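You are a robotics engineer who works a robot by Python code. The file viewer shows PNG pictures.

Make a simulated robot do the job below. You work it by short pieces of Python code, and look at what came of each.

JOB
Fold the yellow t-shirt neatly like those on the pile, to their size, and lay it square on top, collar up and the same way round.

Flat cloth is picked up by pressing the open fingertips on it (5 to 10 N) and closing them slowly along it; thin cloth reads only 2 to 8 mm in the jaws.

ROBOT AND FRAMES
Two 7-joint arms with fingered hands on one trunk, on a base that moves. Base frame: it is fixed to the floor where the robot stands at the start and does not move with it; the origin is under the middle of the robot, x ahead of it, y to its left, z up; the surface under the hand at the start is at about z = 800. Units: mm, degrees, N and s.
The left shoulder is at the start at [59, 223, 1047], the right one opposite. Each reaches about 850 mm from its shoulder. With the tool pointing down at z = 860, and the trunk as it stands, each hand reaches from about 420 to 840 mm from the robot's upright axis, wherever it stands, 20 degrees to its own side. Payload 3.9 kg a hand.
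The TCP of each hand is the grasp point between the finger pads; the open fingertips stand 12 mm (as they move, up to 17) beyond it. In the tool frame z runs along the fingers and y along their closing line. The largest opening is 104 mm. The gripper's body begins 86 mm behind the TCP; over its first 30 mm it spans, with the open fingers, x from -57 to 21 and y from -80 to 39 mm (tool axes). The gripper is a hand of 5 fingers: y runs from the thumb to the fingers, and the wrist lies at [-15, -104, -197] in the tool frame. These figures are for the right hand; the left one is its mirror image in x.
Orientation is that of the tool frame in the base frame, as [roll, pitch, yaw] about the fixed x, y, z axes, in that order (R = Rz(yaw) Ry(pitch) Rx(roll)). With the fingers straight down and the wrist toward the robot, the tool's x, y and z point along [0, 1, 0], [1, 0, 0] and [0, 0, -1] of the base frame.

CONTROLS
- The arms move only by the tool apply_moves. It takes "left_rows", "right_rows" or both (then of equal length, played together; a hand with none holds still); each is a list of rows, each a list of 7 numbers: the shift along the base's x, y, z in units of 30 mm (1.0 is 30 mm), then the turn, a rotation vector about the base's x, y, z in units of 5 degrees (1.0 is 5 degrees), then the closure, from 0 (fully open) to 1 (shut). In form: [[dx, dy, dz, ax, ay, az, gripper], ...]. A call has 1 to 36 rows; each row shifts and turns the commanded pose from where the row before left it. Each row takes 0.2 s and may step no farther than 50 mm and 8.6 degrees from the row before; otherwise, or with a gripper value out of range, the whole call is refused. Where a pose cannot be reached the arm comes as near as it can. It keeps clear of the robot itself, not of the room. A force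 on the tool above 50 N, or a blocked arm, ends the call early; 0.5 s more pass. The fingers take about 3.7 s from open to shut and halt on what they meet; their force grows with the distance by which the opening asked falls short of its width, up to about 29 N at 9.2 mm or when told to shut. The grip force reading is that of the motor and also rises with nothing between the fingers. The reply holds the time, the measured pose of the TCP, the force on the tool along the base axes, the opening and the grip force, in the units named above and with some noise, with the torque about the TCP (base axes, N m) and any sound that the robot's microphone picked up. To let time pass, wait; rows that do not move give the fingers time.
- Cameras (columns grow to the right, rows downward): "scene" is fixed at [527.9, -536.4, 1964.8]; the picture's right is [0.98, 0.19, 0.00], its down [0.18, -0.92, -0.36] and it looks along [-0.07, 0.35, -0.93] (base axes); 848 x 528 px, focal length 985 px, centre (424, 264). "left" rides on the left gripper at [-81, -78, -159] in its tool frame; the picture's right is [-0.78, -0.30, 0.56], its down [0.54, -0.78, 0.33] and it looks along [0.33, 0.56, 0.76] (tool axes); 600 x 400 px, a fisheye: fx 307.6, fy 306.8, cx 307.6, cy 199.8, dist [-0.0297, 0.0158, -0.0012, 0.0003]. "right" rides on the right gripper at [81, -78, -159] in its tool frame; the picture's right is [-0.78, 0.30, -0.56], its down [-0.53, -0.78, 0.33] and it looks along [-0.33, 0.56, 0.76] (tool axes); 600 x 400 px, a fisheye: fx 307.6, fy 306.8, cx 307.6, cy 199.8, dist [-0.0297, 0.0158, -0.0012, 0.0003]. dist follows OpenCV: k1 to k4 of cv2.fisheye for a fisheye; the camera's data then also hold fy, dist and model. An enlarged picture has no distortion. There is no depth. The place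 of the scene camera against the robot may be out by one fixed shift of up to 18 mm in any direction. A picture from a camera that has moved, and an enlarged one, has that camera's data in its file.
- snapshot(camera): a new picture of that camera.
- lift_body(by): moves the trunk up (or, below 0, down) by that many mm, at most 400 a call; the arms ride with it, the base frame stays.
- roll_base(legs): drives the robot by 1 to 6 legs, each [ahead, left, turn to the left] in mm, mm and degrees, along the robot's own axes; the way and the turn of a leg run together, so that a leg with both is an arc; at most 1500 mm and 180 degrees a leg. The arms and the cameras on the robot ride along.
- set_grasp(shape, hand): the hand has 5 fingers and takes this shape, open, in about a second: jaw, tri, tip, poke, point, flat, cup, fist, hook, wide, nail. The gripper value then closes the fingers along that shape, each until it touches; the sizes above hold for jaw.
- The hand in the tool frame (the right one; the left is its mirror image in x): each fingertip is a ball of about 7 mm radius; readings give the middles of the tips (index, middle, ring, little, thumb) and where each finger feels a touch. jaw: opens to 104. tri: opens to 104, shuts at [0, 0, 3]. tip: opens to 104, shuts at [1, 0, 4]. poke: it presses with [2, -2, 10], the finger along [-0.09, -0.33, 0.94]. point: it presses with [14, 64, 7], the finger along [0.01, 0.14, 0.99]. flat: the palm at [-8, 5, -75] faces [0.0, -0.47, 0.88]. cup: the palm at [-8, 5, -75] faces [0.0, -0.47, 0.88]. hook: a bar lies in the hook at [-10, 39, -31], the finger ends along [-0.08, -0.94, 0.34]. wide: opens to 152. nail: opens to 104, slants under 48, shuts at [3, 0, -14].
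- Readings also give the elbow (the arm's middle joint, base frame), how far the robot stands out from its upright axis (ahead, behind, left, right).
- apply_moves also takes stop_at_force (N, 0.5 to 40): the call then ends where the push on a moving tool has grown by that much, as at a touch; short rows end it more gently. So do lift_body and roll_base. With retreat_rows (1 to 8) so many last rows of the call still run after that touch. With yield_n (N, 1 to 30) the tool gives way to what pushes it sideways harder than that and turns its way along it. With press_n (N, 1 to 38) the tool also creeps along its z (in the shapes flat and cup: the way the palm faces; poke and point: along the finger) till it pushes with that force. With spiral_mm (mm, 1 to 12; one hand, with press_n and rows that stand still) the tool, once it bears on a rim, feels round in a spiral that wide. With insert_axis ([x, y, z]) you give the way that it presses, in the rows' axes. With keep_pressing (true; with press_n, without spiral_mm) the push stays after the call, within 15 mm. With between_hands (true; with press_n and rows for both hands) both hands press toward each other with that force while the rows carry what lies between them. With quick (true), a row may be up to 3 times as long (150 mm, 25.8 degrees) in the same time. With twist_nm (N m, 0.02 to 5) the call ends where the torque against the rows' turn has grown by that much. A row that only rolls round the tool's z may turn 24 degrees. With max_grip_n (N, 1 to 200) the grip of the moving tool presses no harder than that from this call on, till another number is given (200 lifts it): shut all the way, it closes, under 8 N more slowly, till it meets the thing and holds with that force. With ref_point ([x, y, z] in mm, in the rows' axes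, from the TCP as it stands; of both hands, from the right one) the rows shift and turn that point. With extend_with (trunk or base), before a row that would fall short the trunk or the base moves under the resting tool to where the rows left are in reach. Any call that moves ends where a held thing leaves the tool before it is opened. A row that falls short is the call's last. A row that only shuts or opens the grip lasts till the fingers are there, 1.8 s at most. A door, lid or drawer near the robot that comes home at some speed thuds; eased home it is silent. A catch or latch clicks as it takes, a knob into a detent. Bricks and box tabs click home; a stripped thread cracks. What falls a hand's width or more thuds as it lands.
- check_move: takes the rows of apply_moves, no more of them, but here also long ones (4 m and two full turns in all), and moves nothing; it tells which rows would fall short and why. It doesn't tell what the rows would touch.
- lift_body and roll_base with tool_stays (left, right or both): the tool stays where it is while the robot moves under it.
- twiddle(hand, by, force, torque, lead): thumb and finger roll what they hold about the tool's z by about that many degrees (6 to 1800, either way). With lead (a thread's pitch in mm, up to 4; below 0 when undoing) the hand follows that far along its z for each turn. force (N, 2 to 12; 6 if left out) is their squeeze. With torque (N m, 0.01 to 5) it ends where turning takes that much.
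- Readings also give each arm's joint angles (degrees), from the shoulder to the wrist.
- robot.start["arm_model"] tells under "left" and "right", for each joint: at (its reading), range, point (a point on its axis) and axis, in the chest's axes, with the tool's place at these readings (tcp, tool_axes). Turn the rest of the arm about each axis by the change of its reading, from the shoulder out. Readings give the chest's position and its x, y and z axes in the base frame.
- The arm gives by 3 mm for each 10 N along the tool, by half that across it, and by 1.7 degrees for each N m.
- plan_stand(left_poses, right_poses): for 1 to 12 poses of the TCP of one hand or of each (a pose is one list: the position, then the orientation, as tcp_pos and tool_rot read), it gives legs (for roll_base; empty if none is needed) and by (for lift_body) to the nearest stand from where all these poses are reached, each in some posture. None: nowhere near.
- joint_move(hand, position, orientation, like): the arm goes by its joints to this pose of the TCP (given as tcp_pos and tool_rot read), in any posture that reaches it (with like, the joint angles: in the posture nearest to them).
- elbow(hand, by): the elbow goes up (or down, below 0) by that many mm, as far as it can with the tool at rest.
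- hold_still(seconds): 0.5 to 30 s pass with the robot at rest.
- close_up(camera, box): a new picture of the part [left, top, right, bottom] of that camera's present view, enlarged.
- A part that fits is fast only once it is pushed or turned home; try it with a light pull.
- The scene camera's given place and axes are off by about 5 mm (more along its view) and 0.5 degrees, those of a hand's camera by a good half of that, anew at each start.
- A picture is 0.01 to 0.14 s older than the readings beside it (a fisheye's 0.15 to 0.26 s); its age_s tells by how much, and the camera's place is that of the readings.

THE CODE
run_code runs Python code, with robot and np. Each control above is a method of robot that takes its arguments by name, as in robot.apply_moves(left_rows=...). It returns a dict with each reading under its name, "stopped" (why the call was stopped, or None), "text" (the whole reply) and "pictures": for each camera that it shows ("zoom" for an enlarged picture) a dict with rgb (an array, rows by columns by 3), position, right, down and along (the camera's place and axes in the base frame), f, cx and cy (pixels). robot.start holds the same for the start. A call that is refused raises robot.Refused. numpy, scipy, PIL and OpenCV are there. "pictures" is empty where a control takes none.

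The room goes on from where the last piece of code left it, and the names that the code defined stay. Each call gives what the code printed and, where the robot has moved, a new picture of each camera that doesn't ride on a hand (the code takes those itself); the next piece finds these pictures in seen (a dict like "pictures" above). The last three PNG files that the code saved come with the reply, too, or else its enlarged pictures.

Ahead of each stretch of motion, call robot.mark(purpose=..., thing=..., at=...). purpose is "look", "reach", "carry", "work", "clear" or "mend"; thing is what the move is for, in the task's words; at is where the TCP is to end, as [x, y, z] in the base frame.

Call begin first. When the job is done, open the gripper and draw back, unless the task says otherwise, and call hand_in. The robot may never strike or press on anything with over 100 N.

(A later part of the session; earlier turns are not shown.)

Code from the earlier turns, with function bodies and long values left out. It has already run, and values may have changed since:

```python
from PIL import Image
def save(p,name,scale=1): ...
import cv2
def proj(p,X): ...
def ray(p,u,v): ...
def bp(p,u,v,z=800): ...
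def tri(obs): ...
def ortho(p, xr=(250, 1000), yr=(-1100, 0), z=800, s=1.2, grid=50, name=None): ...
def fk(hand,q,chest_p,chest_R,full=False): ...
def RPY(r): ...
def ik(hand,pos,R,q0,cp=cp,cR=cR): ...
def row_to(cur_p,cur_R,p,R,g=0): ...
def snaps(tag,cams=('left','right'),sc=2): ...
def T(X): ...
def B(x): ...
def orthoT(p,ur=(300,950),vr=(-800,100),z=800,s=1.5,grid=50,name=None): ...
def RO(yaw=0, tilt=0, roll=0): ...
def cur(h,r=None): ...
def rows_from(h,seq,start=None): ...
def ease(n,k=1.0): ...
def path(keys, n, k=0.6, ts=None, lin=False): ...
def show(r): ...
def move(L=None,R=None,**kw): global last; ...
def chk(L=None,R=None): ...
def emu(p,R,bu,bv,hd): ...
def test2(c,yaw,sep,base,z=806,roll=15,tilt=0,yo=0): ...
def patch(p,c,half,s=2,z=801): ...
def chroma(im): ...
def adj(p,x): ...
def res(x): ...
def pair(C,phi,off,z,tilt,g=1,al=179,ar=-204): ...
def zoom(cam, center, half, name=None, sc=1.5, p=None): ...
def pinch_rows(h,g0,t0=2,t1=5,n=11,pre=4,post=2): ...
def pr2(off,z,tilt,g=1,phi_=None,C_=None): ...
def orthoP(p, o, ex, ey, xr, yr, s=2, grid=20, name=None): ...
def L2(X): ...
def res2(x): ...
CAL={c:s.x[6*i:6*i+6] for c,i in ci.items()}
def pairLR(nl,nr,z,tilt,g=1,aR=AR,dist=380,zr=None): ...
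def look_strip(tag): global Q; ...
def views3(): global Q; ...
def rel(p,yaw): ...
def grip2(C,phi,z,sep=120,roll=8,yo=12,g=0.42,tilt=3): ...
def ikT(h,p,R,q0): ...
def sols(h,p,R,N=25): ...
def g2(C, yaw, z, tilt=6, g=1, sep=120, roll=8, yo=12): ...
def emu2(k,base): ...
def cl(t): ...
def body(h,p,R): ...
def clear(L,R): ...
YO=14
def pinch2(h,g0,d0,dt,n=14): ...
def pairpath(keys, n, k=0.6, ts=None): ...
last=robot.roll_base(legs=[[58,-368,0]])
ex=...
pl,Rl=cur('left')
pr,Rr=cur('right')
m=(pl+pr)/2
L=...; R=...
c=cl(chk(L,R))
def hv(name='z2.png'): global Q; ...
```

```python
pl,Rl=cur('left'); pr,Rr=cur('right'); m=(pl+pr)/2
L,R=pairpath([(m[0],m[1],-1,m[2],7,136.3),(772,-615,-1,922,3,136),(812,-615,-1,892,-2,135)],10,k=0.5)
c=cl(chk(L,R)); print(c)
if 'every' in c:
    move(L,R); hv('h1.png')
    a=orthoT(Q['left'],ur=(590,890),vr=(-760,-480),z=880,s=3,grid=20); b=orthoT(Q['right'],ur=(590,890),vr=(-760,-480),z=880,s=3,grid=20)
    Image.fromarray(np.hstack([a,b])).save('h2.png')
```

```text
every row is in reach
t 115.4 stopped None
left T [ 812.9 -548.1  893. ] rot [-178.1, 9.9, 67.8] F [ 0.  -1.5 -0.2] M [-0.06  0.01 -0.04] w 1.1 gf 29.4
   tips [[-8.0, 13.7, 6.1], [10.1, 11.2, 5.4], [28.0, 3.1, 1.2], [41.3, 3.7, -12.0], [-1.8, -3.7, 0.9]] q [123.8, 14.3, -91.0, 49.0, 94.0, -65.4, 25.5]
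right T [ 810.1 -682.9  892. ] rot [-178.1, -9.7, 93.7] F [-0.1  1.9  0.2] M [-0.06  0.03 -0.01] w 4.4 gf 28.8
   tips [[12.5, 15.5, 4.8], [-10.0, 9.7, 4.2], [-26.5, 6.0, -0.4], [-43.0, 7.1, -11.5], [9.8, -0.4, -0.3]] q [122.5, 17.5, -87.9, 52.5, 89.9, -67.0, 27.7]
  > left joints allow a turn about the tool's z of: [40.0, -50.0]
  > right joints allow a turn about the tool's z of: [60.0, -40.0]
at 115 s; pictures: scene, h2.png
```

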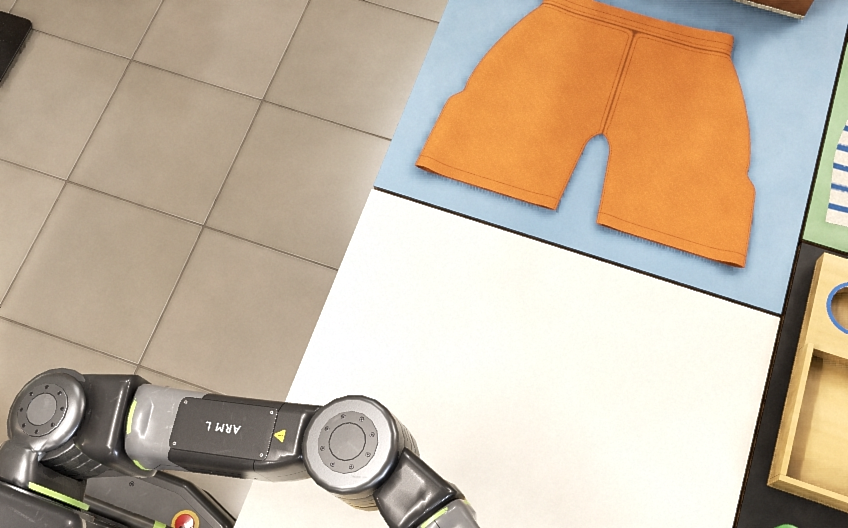

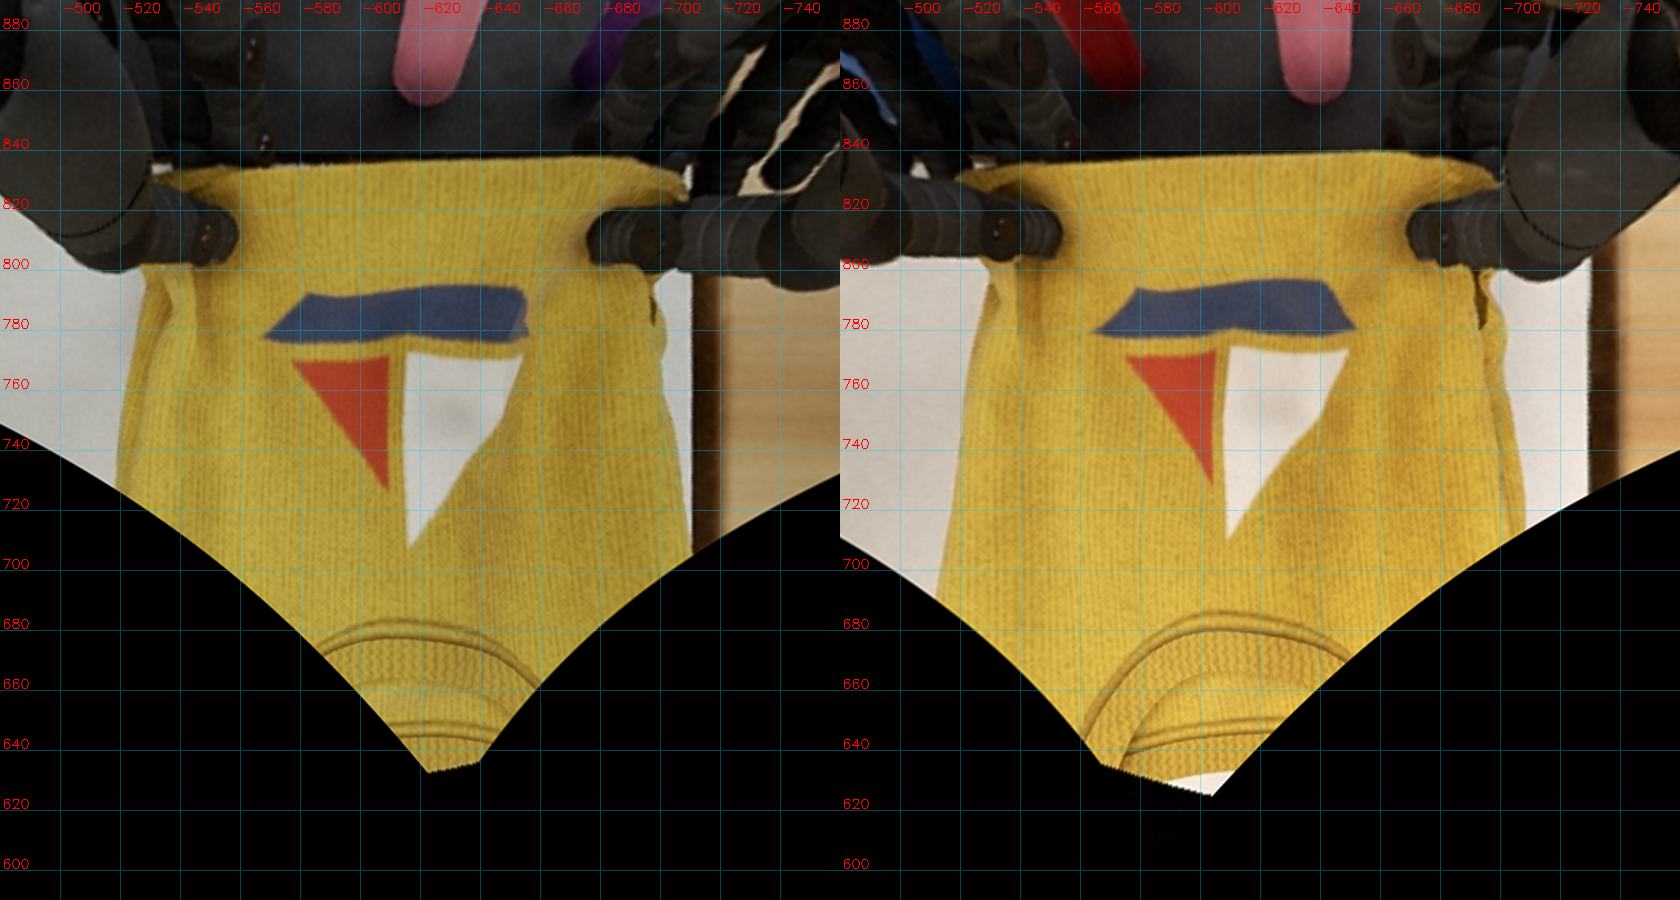

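```python
def tri_o(a,b,z=880):
    pa=proj(Q['left'],B([a[0],a[1],z])); pb=proj(Q['right'],B([b[0],b[1],z]))
    X,e=tri([(Q['left'],*pa),(Q['right'],*pb)]); return T(X).round(1),e
def px(x,y,off=0): return (890-y/3,-480-(x-off)/3)
for nm,a,b in (('boat_top',(408,549),(1227,540)),('red_top',(388,491),(1212,485)),('keelL',(262,339),(1093,331)),('keelR',(529,333),(1356,328)),('neck',(400,637),(1222,629)),('backstitch',(430,723),(1250,720))):
    print(nm,tri_o(px(*a),px(*b,840)))
Image.open('h1.png').save('h3.png')
zl=adj(robot.close_up(camera='left',box=[240,150,600,400])['pictures']['zoom'],CAL['left']); zr=adj(robot.close_up(camera='right',box=[0,150,360,400])['pictures']['zoom'],CAL['right'])
Image.fromarray(np.hstack([zl['rgb'],zr['rgb']])).resize((2000,1000),Image.LANCZOS).save('h4.png')
```

```text
boat_top (array([ 710.6, -612.7,  899.6]), [1.0, 1.0])
red_top (array([ 727.4, -607.3,  895.2]), [0.7, 0.7])
keelL (array([ 775.8, -568.3,  889.1]), [1.2, 1.2])
keelR (array([ 776.4, -651.6,  892.2]), [0.7, 0.7])
neck (array([ 683.6, -610.7,  897.1]), [0.8, 0.8])
backstitch (array([ 657.2, -619.5,  897.9]), [0.0, 0.0])
at 115 s; pictures: h4.png
```

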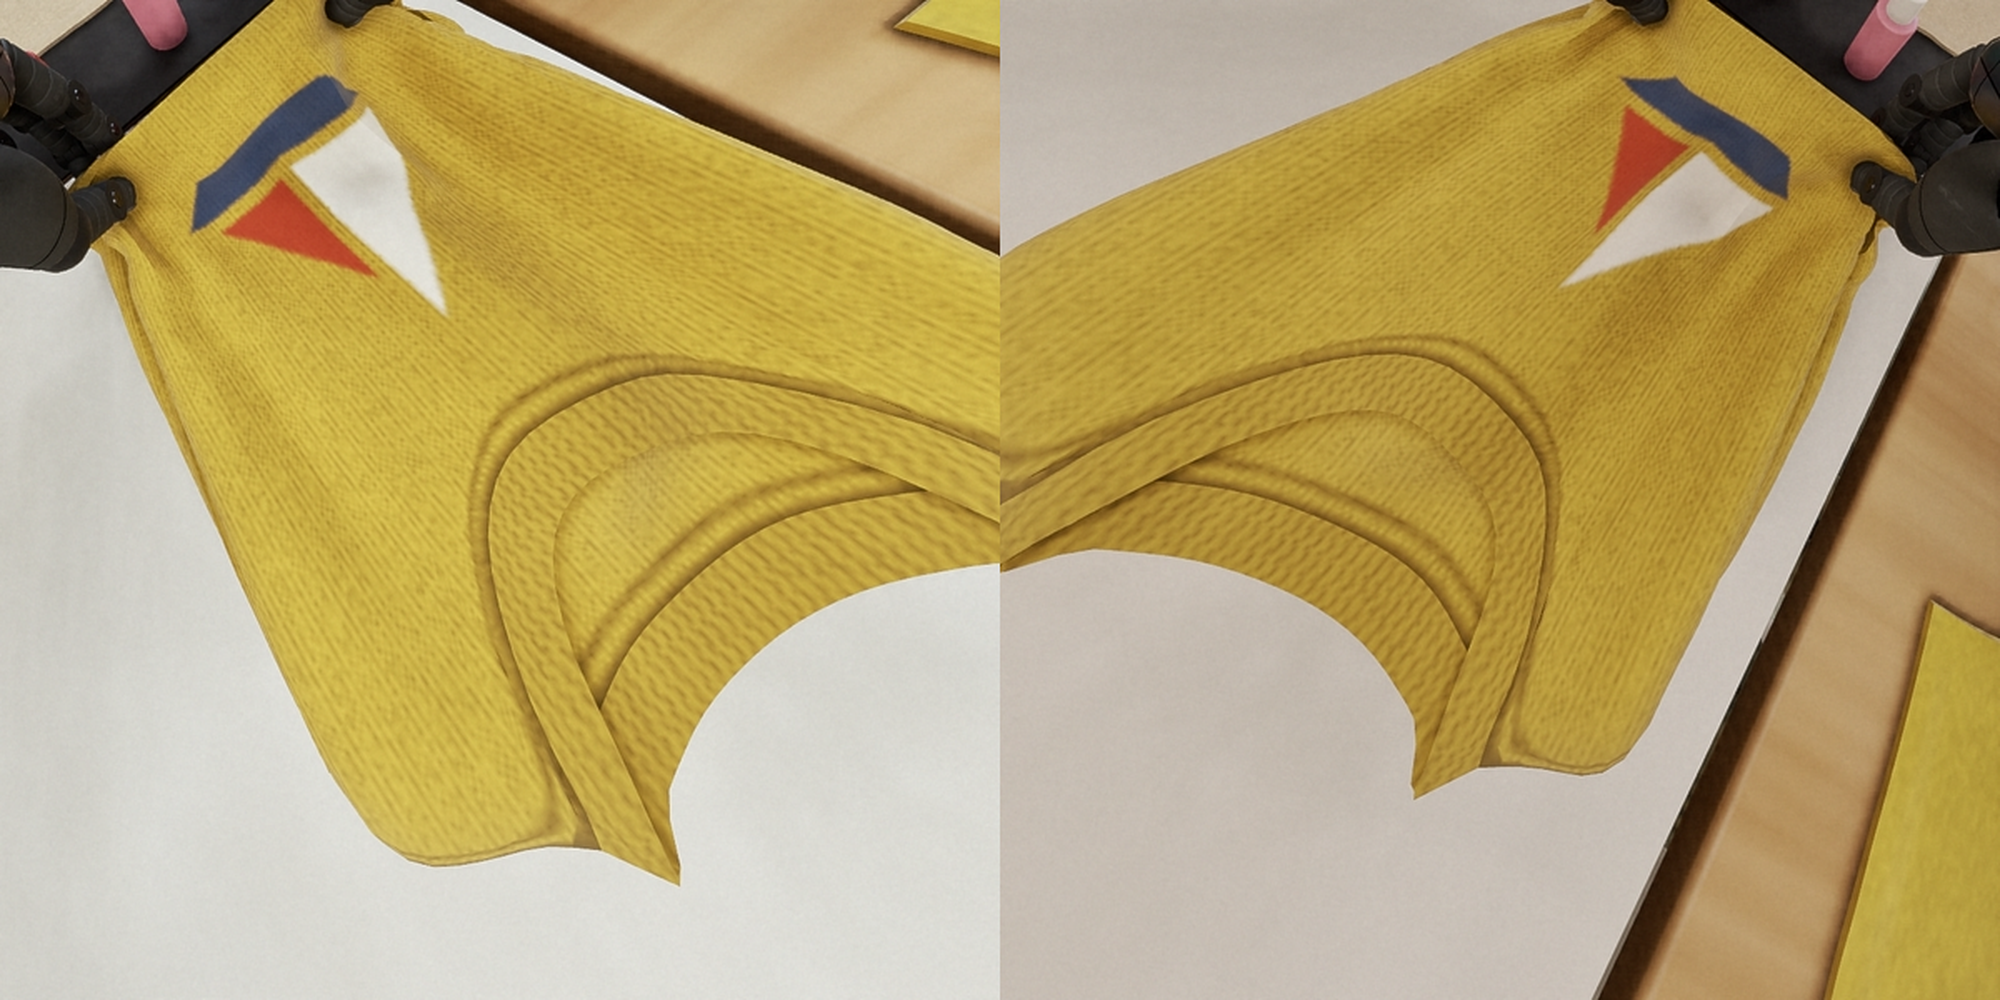

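```python
def sweep(pa,pb,ur,vr,zs,s=1.5,win=21):
    us=np.arange(ur[1],ur[0],-1/s); vs=np.arange(vr[1],vr[0],-1/s); Y,X=np.meshgrid(vs,us)
    ga=pa['rgb'].astype(np.float32).mean(-1); gb=pb['rgb'].astype(np.float32).mean(-1); sc=[]
    for z_ in zs:
        W=B(np.stack([X,Y,np.full_like(X,z_)],-1)); ims=[]
        for p,g in ((pa,ga),(pb,gb)):
            uv=proj(p,W).astype(np.float32); im=cv2.remap(g,uv[...,0],uv[...,1],cv2.INTER_LINEAR,borderValue=0)
            ims.append(cv2.GaussianBlur(im,(0,0),0.8)-cv2.GaussianBlur(im,(0,0),4))
        f=lambda x: cv2.GaussianBlur(x,(0,0),win/2.5)
        sc.append(f(ims[0]*ims[1])/np.sqrt(f(ims[0]**2)*f(ims[1]**2)+1e-3))
    sc=np.array(sc); return np.array(zs)[sc.argmax(0)],sc.max(0),us,vs
def ptab(H,Cf,us,vs,step=15,thr=0.35):
    vv=np.arange(np.floor(vs[0]/step)*step,vs[-1],-step); print('u\\v  '+' '.join(f'{v:5.0f}' for v in vv))
    for u in np.arange(np.floor(us[0]/step)*step,us[-1],-step):
        i=np.abs(us-u).argmin(); print(f'{u:4.0f} '+' '.join((f'{H[i,j]:5.0f}' if Cf[i,j]>thr else '    .') for j in [np.abs(vs-v).argmin() for v in vv]))
zl2=adj(robot.close_up(camera='left',box=[270,130,590,400])['pictures']['zoom'],CAL['left']); zr2=adj(robot.close_up(camera='right',box=[20,130,340,400])['pictures']['zoom'],CAL['right'])
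H,Cf,us,vs=sweep(zl2,zr2,(610,850),(-720,-510),np.arange(860,925,1.0)); ptab(H,Cf,us,vs)
for nm,a,b in (('junL',(597,700),(162,482)),('junR',(928,490),(467,648))):
    X,e=tri([(zl,a[0]*.6,a[1]*.6),(zr,b[0]*.6,b[1]*.6)]); print(nm,T(X).round(1),e)
for z_ in (880,890,900): print(z_,'tipL',T(bp(zl,680*.6,885*.6,z_)).round(),'tipR',T(bp(zr,415*.6,798*.6,z_)).round(),'shL',T(bp(zl,410*.6,860*.6,z_)).round(),'shR',T(bp(zr,615*.6,765*.6,z_)).round())
a=orthoT(zl,ur=(590,890),vr=(-760,-480),z=890,s=3,grid=20); b=orthoT(zr,ur=(590,890),vr=(-760,-480),z=890,s=3,grid=20)
Image.fromarray(np.hstack([a,b])).save('h5.png')
```

```text
u\v   -510  -525  -540  -555  -570  -585  -600  -615  -630  -645  -660  -675  -690  -705
 840     .   877     .   885     .   898     .     .     .     .     .   886   880   876
 825     .     .   876   909   914   919     .     .     .     .     .   894     .     .
 810     .     .     .   893   893   924   924     .     .     .   901   903   866   883
 795     .     .   922   895   892   891   909   910     .   902     .   891   890   887
 780   879   880   894   897   892   892   922   922     .   903     .   921   889     .
 765   880   882   892   891   882   882   920   895     .   896   894   918   918   877
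 750   878   879     .   893     .   882   883   897   900   898   887     .   911   880
 735   879   880     .     .     .     .   886   897   903   901     .     .   906   879
 720   882   882     .     .   868     .   898   899   904     .     .     .   902   906
 705   886   886     .     .     .     .     .   900     .     .     .     .   898   904
 690   888   888     .     .     .   896   906     .     .     .     .     .   905   904
 675   890   890     .   861   887   892   899     .     .   878   881     .   905   904
 660   866   865     .   886   886   886   892   895   862   877   883   885     .     .
 645     .     .     .   884   884   884   891   893   900     .   883     .     .     .
 630     .     .     .     .   881   883   886   888   884   866     .     .     .     .
 615     .     .     .     .     .     .   879   876     .   860     .     .     .     .
junL [ 638.2 -576.1  880.5] [0.1, 0.1]
junR [ 641.2 -657.4  887. ] [1.0, 1.0]
880 tipL [ 616. -566.  880.] tipR [ 618. -669.  880.] shL [ 635. -518.  880.] shR [ 635. -708.  880.]
890 tipL [ 623. -567.  890.] tipR [ 624. -668.  890.] shL [ 640. -522.  890.] shR [ 640. -705.  890.]
900 tipL [ 629. -568.  900.] tipR [ 630. -667.  900.] shL [ 646. -526.  900.] shR [ 645. -701.  900.]
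at 115 s; pictures: h5.png
```

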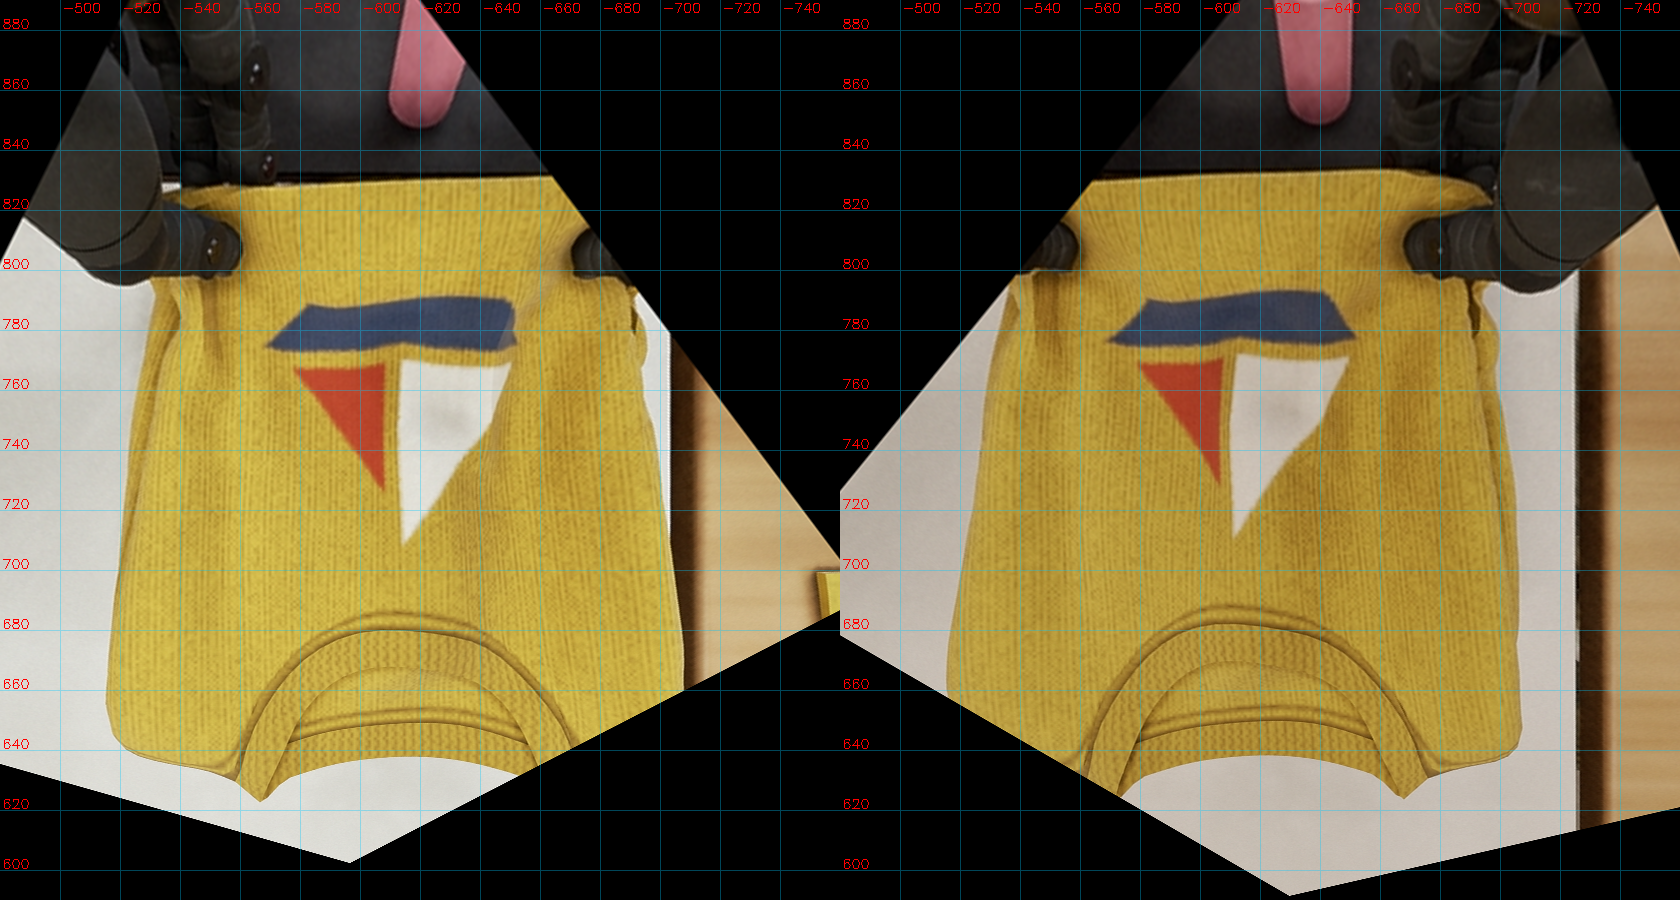

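```python
pl,Rl=cur('left'); pr,Rr=cur('right'); m=(pl+pr)/2
L1,R1=pairpath([(m[0],m[1],-1,m[2],-2,135),(819,-616.5,-1,885,-4,132)],4)
def st(u,z,g,tl=-2,sep=132): 
    k=g2((u,-616.5),-1,z,tilt=tl,sep=sep,yo=YO,g=g); return k
ks=[st(820,885,0.93,-4),st(823,886,0.86,-3.5),st(826,888,0.79,-3),st(829,891,0.72,-2),st(831,896,0.68,-1),st(833,906,0.66,0),st(833,922,0.64,2),st(830,945,0.6,4,136)]
c=cl(chk(L1+[k[0] for k in ks],R1+[k[1] for k in ks])); print(c)
if 'every' in c:
    move(L1,R1)
    robot.mark(purpose="clear",thing="yellow t-shirt",at=B([640,-500,1010]).tolist())
    move([k[0] for k in ks],[k[1] for k in ks]); hv('h6.png')
    zl=adj(robot.close_up(camera='left',box=[240,150,600,400])['pictures']['zoom'],CAL['left']); zr=adj(robot.close_up(camera='right',box=[0,150,360,400])['pictures']['zoom'],CAL['right'])
    a=orthoT(zl,ur=(590,890),vr=(-760,-480),z=885,s=3,grid=20); b=orthoT(zr,ur=(590,890),vr=(-760,-480),z=885,s=3,grid=20)
    Image.fromarray(np.hstack([a,b])).save('h7.png')
```

```text
every row is in reach
t 116.5 stopped None
left T [ 820.4 -549.7  885.9] rot [-176.0, 10.0, 68.6] F [-0.5 -0.7  1.7] M [-0.05  0.04 -0.03] w 1.1 gf 28.7
   tips [[-8.0, 13.7, 6.1], [10.1, 11.2, 5.4], [28.0, 3.1, 1.2], [41.3, 3.7, -12.0], [-1.8, -3.7, 0.9]] q [122.7, 10.8, -90.3, 41.8, 95.1, -67.2, 21.9]
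right T [ 818.3 -682.6  885.7] rot [-176.4, -10.4, 93.4] F [-0.7  1.5  0.8] M [-0.07  0.02 -0.02] w 4.4 gf 29.2
   tips [[12.5, 15.5, 4.8], [-10.0, 9.7, 4.2], [-26.5, 6.0, -0.4], [-43.0, 7.1, -11.5], [9.8, -0.4, -0.3]] q [121.5, 14.5, -87.0, 46.0, 91.3, -68.1, 24.0]
  > left joints allow a turn about the tool's z of: [30.0, -40.0]
  > right joints allow a turn about the tool's z of: [50.0, -30.0]
t 118.9 stopped None
left T [ 831.  -548.9  944.5] rot [175.9, 8.6, 67.3] F [ 0.1 -0.3  0.1] M [0.03 0.01 0.  ] w 40.0 gf 0.1
   tips [[-6.1, 27.3, 4.2], [10.5, 28.1, 3.7], [27.1, 28.2, 1.6], [42.4, 29.4, -12.0], [-0.4, -28.2, 3.2]] q [126.9, 11.8, -88.7, 43.6, 92.1, -64.8, 22.6]
right T [ 828.5 -685.1  945.5] rot [175.8, -8.3, 94.3] F [0.4 0.3 0.1] M [-0.03  0.04  0.01] w 39.6 gf 0.0
   tips [[5.7, 27.6, 4.3], [-10.6, 27.5, 4.2], [-27.2, 28.5, 0.1], [-41.7, 31.4, -12.3], [0.7, -29.1, 2.9]] q [126.9, 15.3, -88.3, 47.5, 90.1, -65.2, 24.8]
  > left joints allow a turn about the tool's z of: [30.0, -50.0]
  > right joints allow a turn about the tool's z of: [50.0, -30.0]
at 119 s; pictures: scene, h7.png
```

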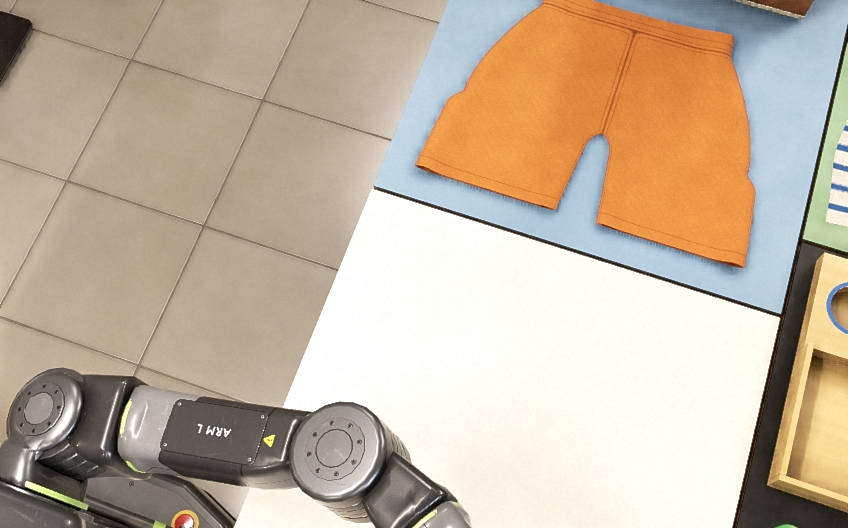

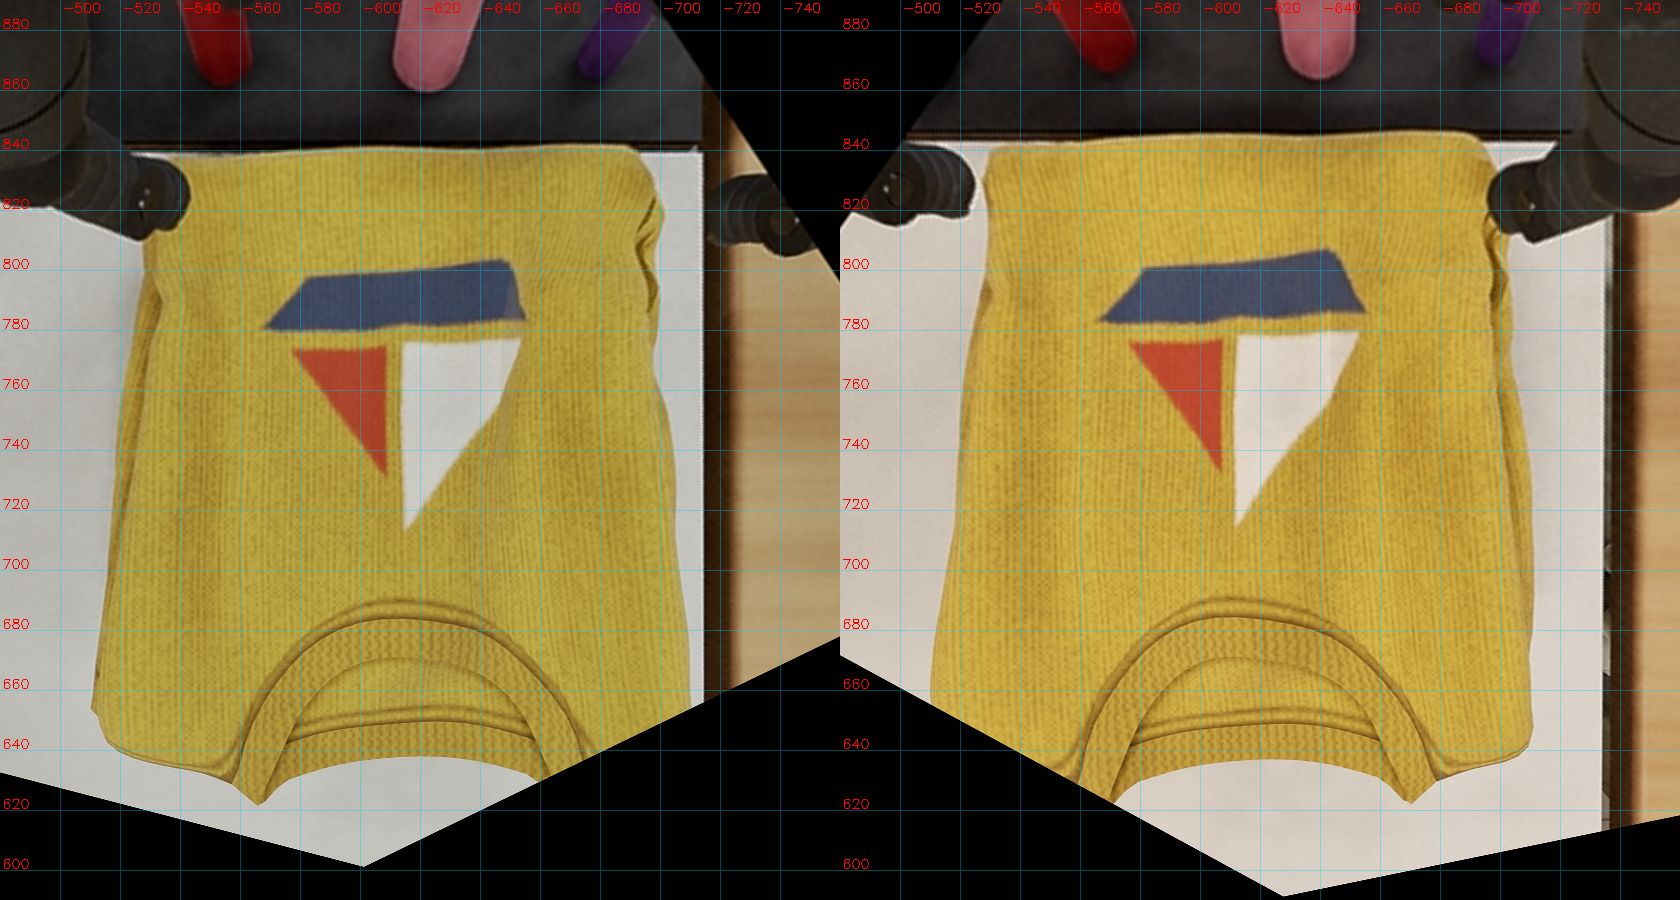

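```python
pl,Rl=cur('left'); pr,Rr=cur('right')
L=path([(pl,Rl,.6),(np.array([730,-505,965.]),RO(-12,10,-5),.35),(np.array([560,-465,935.]),RO(-8,24,0),0)],14)
R=path([(pr,Rr,.6),(np.array([730,-728,965.]),RO(12,10,5),.35),(np.array([560,-765,935.]),RO(8,24,0),0)],14)
c=cl(chk(L,R)); print(c,clear(L,R))
def pile_views(tag):
    global zl,zr
    hv('hv_'+tag+'.png')
    out=[]
    for c in ('left','right'):
        pts=np.array([proj(Q[c],B([u,v,z])) for u in (610,850) for v in (-505,-715) for z in (800,900)])
        lo=np.maximum(pts.min(0),0); hi=np.minimum(pts.max(0),[600,400])
        out.append(adj(robot.close_up(camera=c,box=[int(lo[0]),int(lo[1]),int(hi[0]),int(hi[1])])['pictures']['zoom'],CAL[c]))
    zl,zr=out; save(zl,'pl_'+tag+'.png',2); save(zr,'pr_'+tag+'.png',2)
if 'every' in c:
    robot.mark(purpose="clear",thing="yellow t-shirt",at=B(L[-1][0]).tolist())
    move(L,R); print(T(last['left_elbow']),T(last['right_elbow'])); pile_views('1')
```

```text
every row is in reach [38, 48, 61, 74, 87, 99, 108, 118, 125, 131, 135, 137, 138, 139]
t 122.2 stopped None
left T [ 560.1 -464.9  934.8] rot [155.8, 0.1, 74.2] F [-0.2 -0.6  0. ] M [ 0.04 -0.02  0.09] w 99.9 gf 0.0
   tips [[-5.3, 58.8, 2.6], [11.0, 58.9, 3.8], [26.9, 60.2, 0.1], [42.8, 56.6, -18.8], [0.3, -60.2, 1.2]] q [143.8, 54.1, -95.5, 138.4, 60.1, -77.7, 83.0]
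right T [ 560.  -765.1  934.2] rot [156.0, -0.3, 90.1] F [0.2 0.4 0. ] M [-0.05  0.01 -0.05] w 96.2 gf 0.0
   tips [[5.9, 59.3, 3.2], [-11.5, 58.5, 4.5], [-27.5, 59.6, 0.1], [-42.7, 54.9, -17.6], [-0.3, -59.4, 0.4]] q [139.3, 59.3, -90.9, 138.7, 60.6, -76.7, 77.0]
  > left joints allow a turn about the tool's z of: [240.0, -100.0]
  > right joints allow a turn about the tool's z of: [110.0, -240.0]
[ 335.24334165 -127.03110596 1062.        ] [  317.90397979 -1098.16258343  1038.        ]
at 125 s; pictures: scene, pl_1.png, pr_1.png
```

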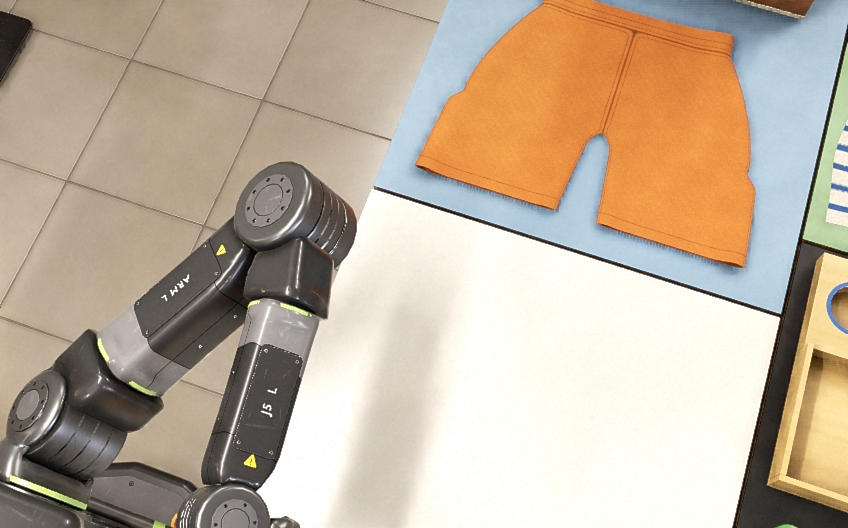

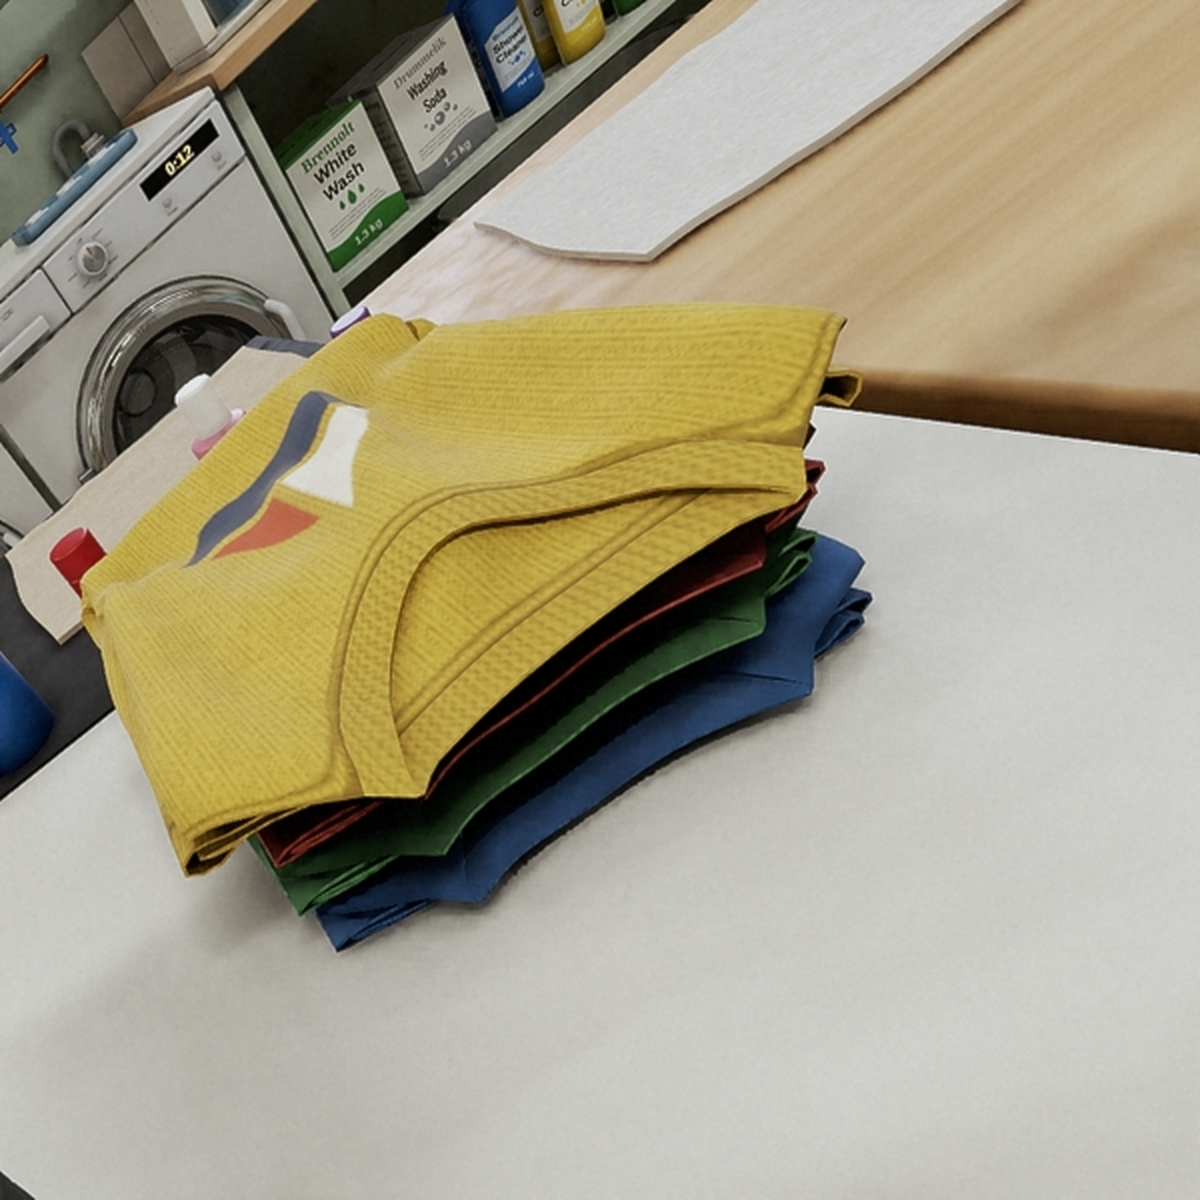

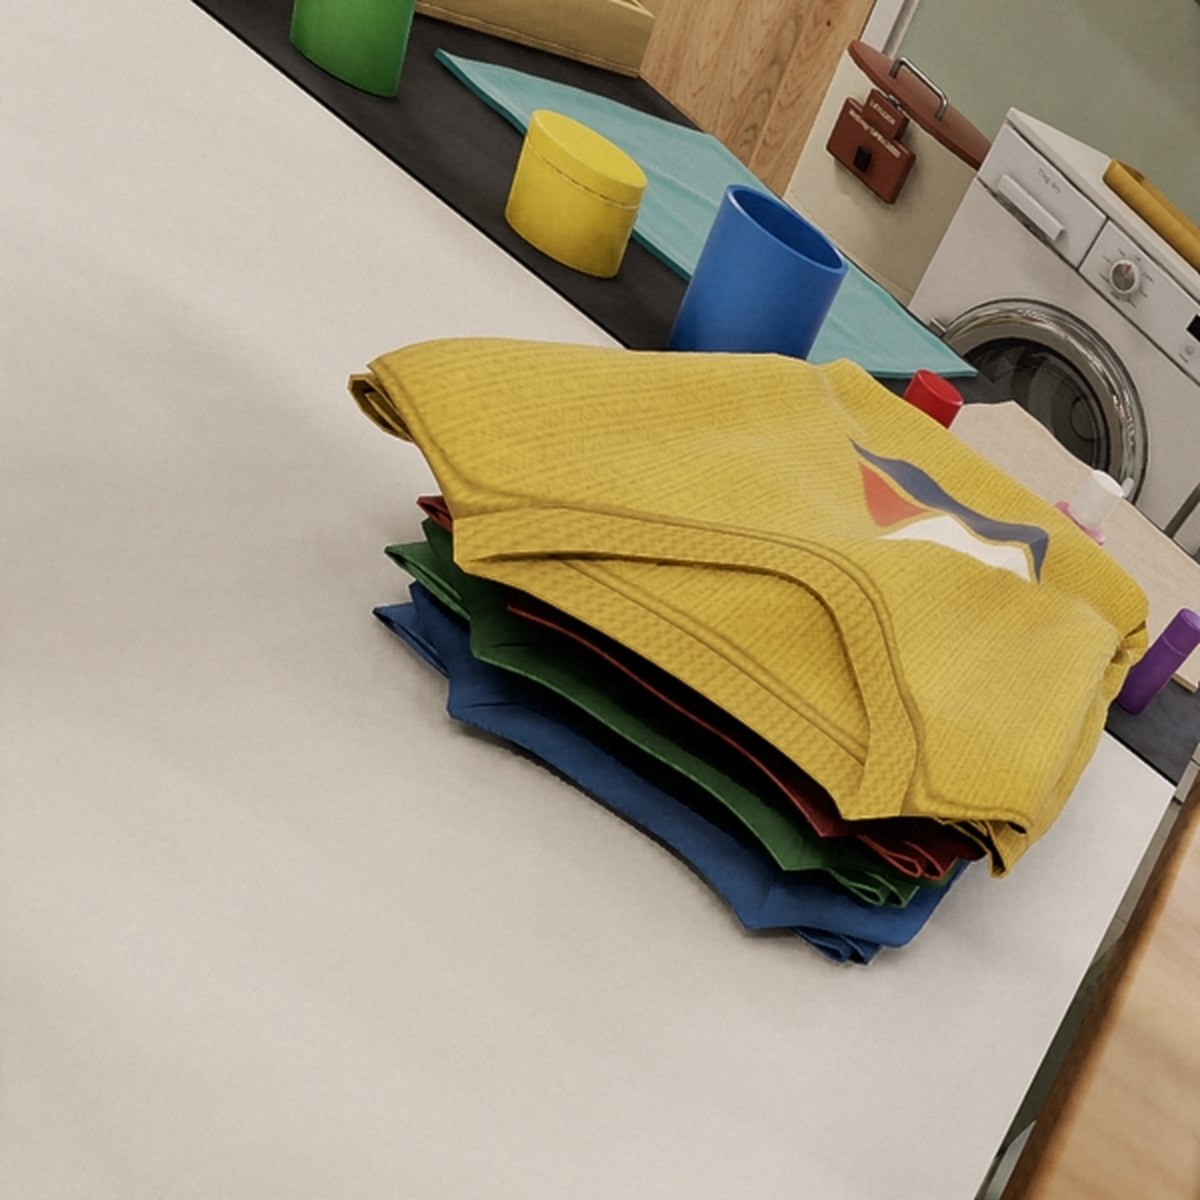

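```python
for nm,a,b in (('hemL',(188,876),(350,380)),('shL',(183,832),(369,365)),('tipL',(424,797),(459,570)),('tipR',(803,497),(843,819)),('shR',(846,318),(1031,829)),('hemR',(862,374),(1003,876)),('boat_top',(352,509),(880,537)),('keelL',(186,566),(850,439)),('redcR',(762,565),(822,836)),('bluecR',(811,695),(749,928)),('bluecL',(484,902),(448,714)),('blueNL',(339,951),(373,611)),('farR',(390,314),(1147,598)),('farL',(84,578),(845,360))):
    X,e=tri([(zl,a[0]/2,a[1]/2),(zr,b[0]/2,b[1]/2)]); print(nm,T(X).round(1),e)
H,Cf,us,vs=sweep(zl,zr,(610,860),(-725,-500),np.arange(860,925,1.0)); ptab(H,Cf,us,vs,thr=0.25)
a=orthoT(zl,ur=(590,890),vr=(-760,-480),z=888,s=3,grid=20); b=orthoT(zr,ur=(590,890),vr=(-760,-480),z=888,s=3,grid=20)
Image.fromarray(np.hstack([a,b])).save('h8.png')
```

```text
hemL [ 648.8 -504.5  862.3] [2.0, 2.0]
shL [ 645.8 -512.   875.4] [0.6, 0.6]
tipL [ 614.1 -566.4  864. ] [0.9, 0.9]
tipR [ 616.6 -671.4  869.1] [0.7, 0.7]
shR [ 646.  -712.1  881.8] [1.3, 1.3]
hemR [ 647.3 -714.6  862.3] [0.2, 0.2]
boat_top [ 717.7 -615.3  888.5] [1.7, 1.7]
keelL [ 781.6 -570.2  881.2] [1.1, 1.1]
redcR [ 629.3 -667.1  847.9] [0.9, 0.9]
bluecR [ 624.  -665.1  805.3] [1.3, 1.3]
bluecL [ 625.5 -566.7  807.5] [1.2, 1.2]
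blueNL [ 647.3 -525.2  801.3] [1.2, 1.2]
farR [ 821.6 -693.4  893.4] [2.8, 2.8]
farL [ 829.4 -537.3  886.4] [0.8, 0.8]
u\v   -510  -525  -540  -555  -570  -585  -600  -615  -630  -645  -660  -675  -690  -705  -720
 855   864     .     .   887     .     .   919   909   924   908   886     .     .   881   860
 840   913   913     .   896   888   917     .   921     .   909   897     .   898     .   879
 825   914     .     .   869   891   894     .   924     .   907   905     .   882   882     .
 810     .     .     .   883     .   897     .     .     .   899   894   901     .   880   865
 795     .   882   887     .   881   881   921   890   891   915   891     .     .   881   873
 780   882   882   883   922     .     .   921   891   890   889   886     .     .   883   903
 765   883   883   883     .     .   877   914   887   891   892     .   910     .   911   900
 750   881   881     .     .     .   877   908   888   894   893     .     .     .   905     .
 735   864   880   864     .     .     .     .   889   896   895   922     .   916   916   903
 720     .   860     .     .     .   916     .   890   894     .   915   906   909   899   884
 705   882   882     .     .     .     .   860     .   884     .     .     .   905   897   897
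 690   883   883     .     .     .     .   911     .   884   883   877     .     .   897   897
 675   883   883     .     .   877   880   883     .   879   875   875   875     .     .   880
 660   880   860   907   875   876   875   878   882   874   871   871   876     .   879   879
 645     .   874   874   876   872   873   875     .     .   896   872   877     .   880   863
 630     .   874     .   866   871   894   879   871     .     .   894   871   881   871     .
 615   907     .   891   866   867   872   877   879   879     .     .   871   884   875   874
at 125 s; pictures: h8.png
```

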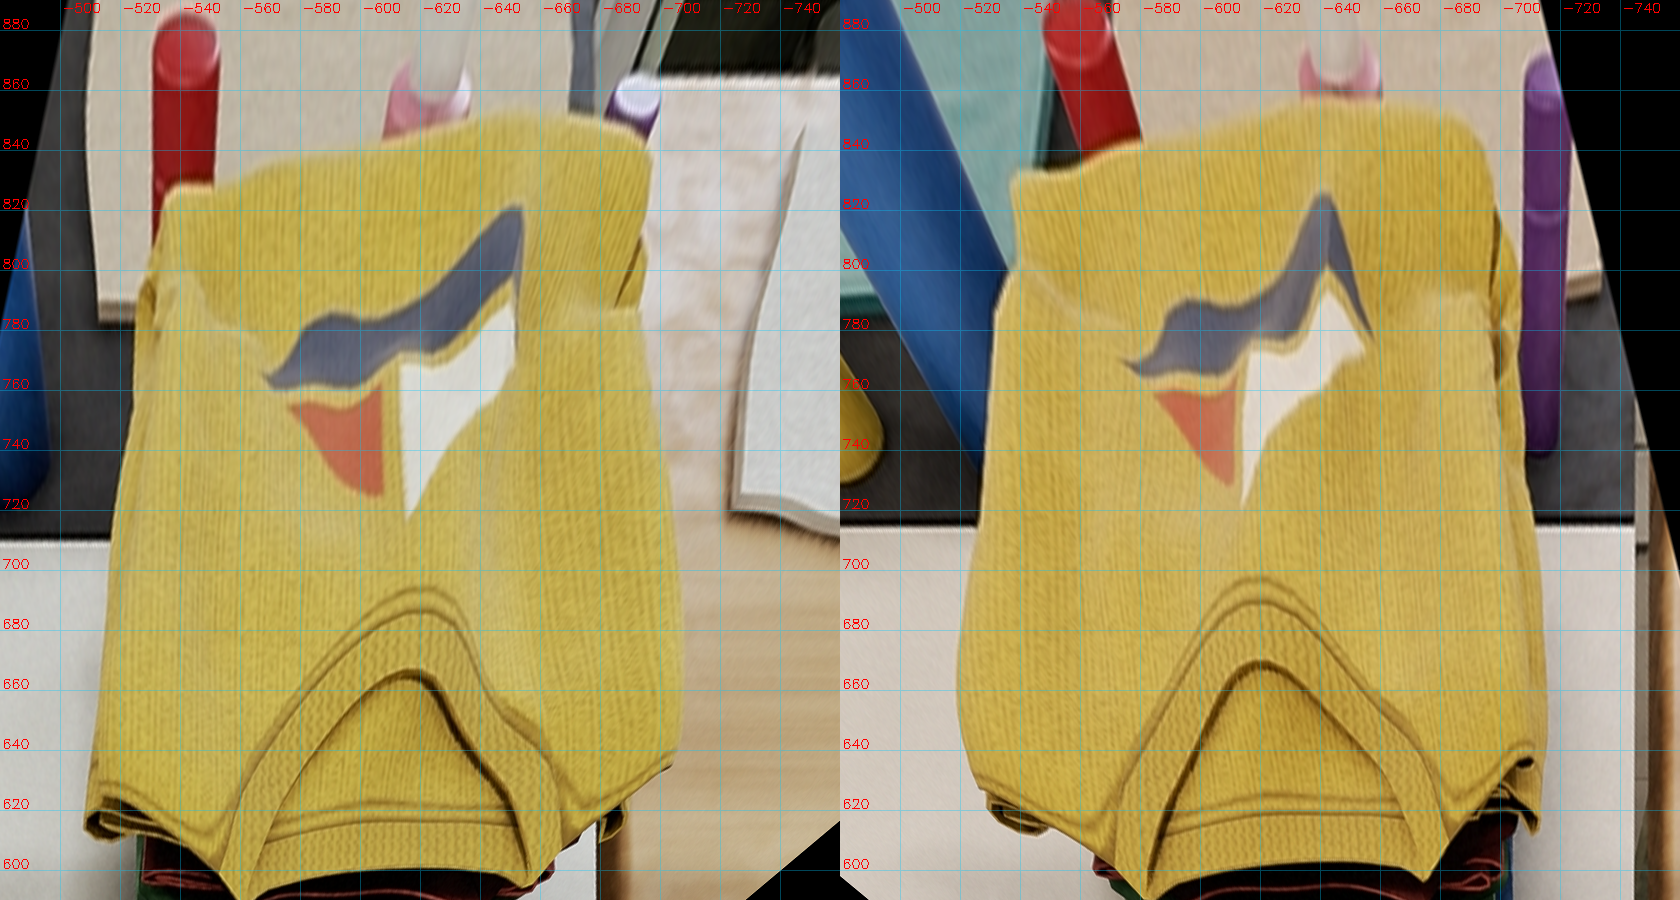

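```python
import time, shutil
print(shutil.which('gcc'), shutil.which('cc'))
try:
    import numba; print('numba')
except Exception as e: print(e)
a=zoom('left',[648,-525,862],35,p=Q['left']); b=zoom('right',[648,-697,862],35,p=Q['right'])
Image.fromarray(np.hstack([a['rgb'],b['rgb']])).resize((1800,900),Image.LANCZOS).save('c1.png')
a=zoom('right',[648,-525,862],30,p=Q['right']); b=zoom('left',[648,-697,862],30,p=Q['left'])
Image.fromarray(np.hstack([a['rgb'],b['rgb']])).resize((1800,900),Image.LANCZOS).save('c2.png')
```

```text
None None
No module named 'numba'
at 130 s; pictures: c1.png, c2.png
```

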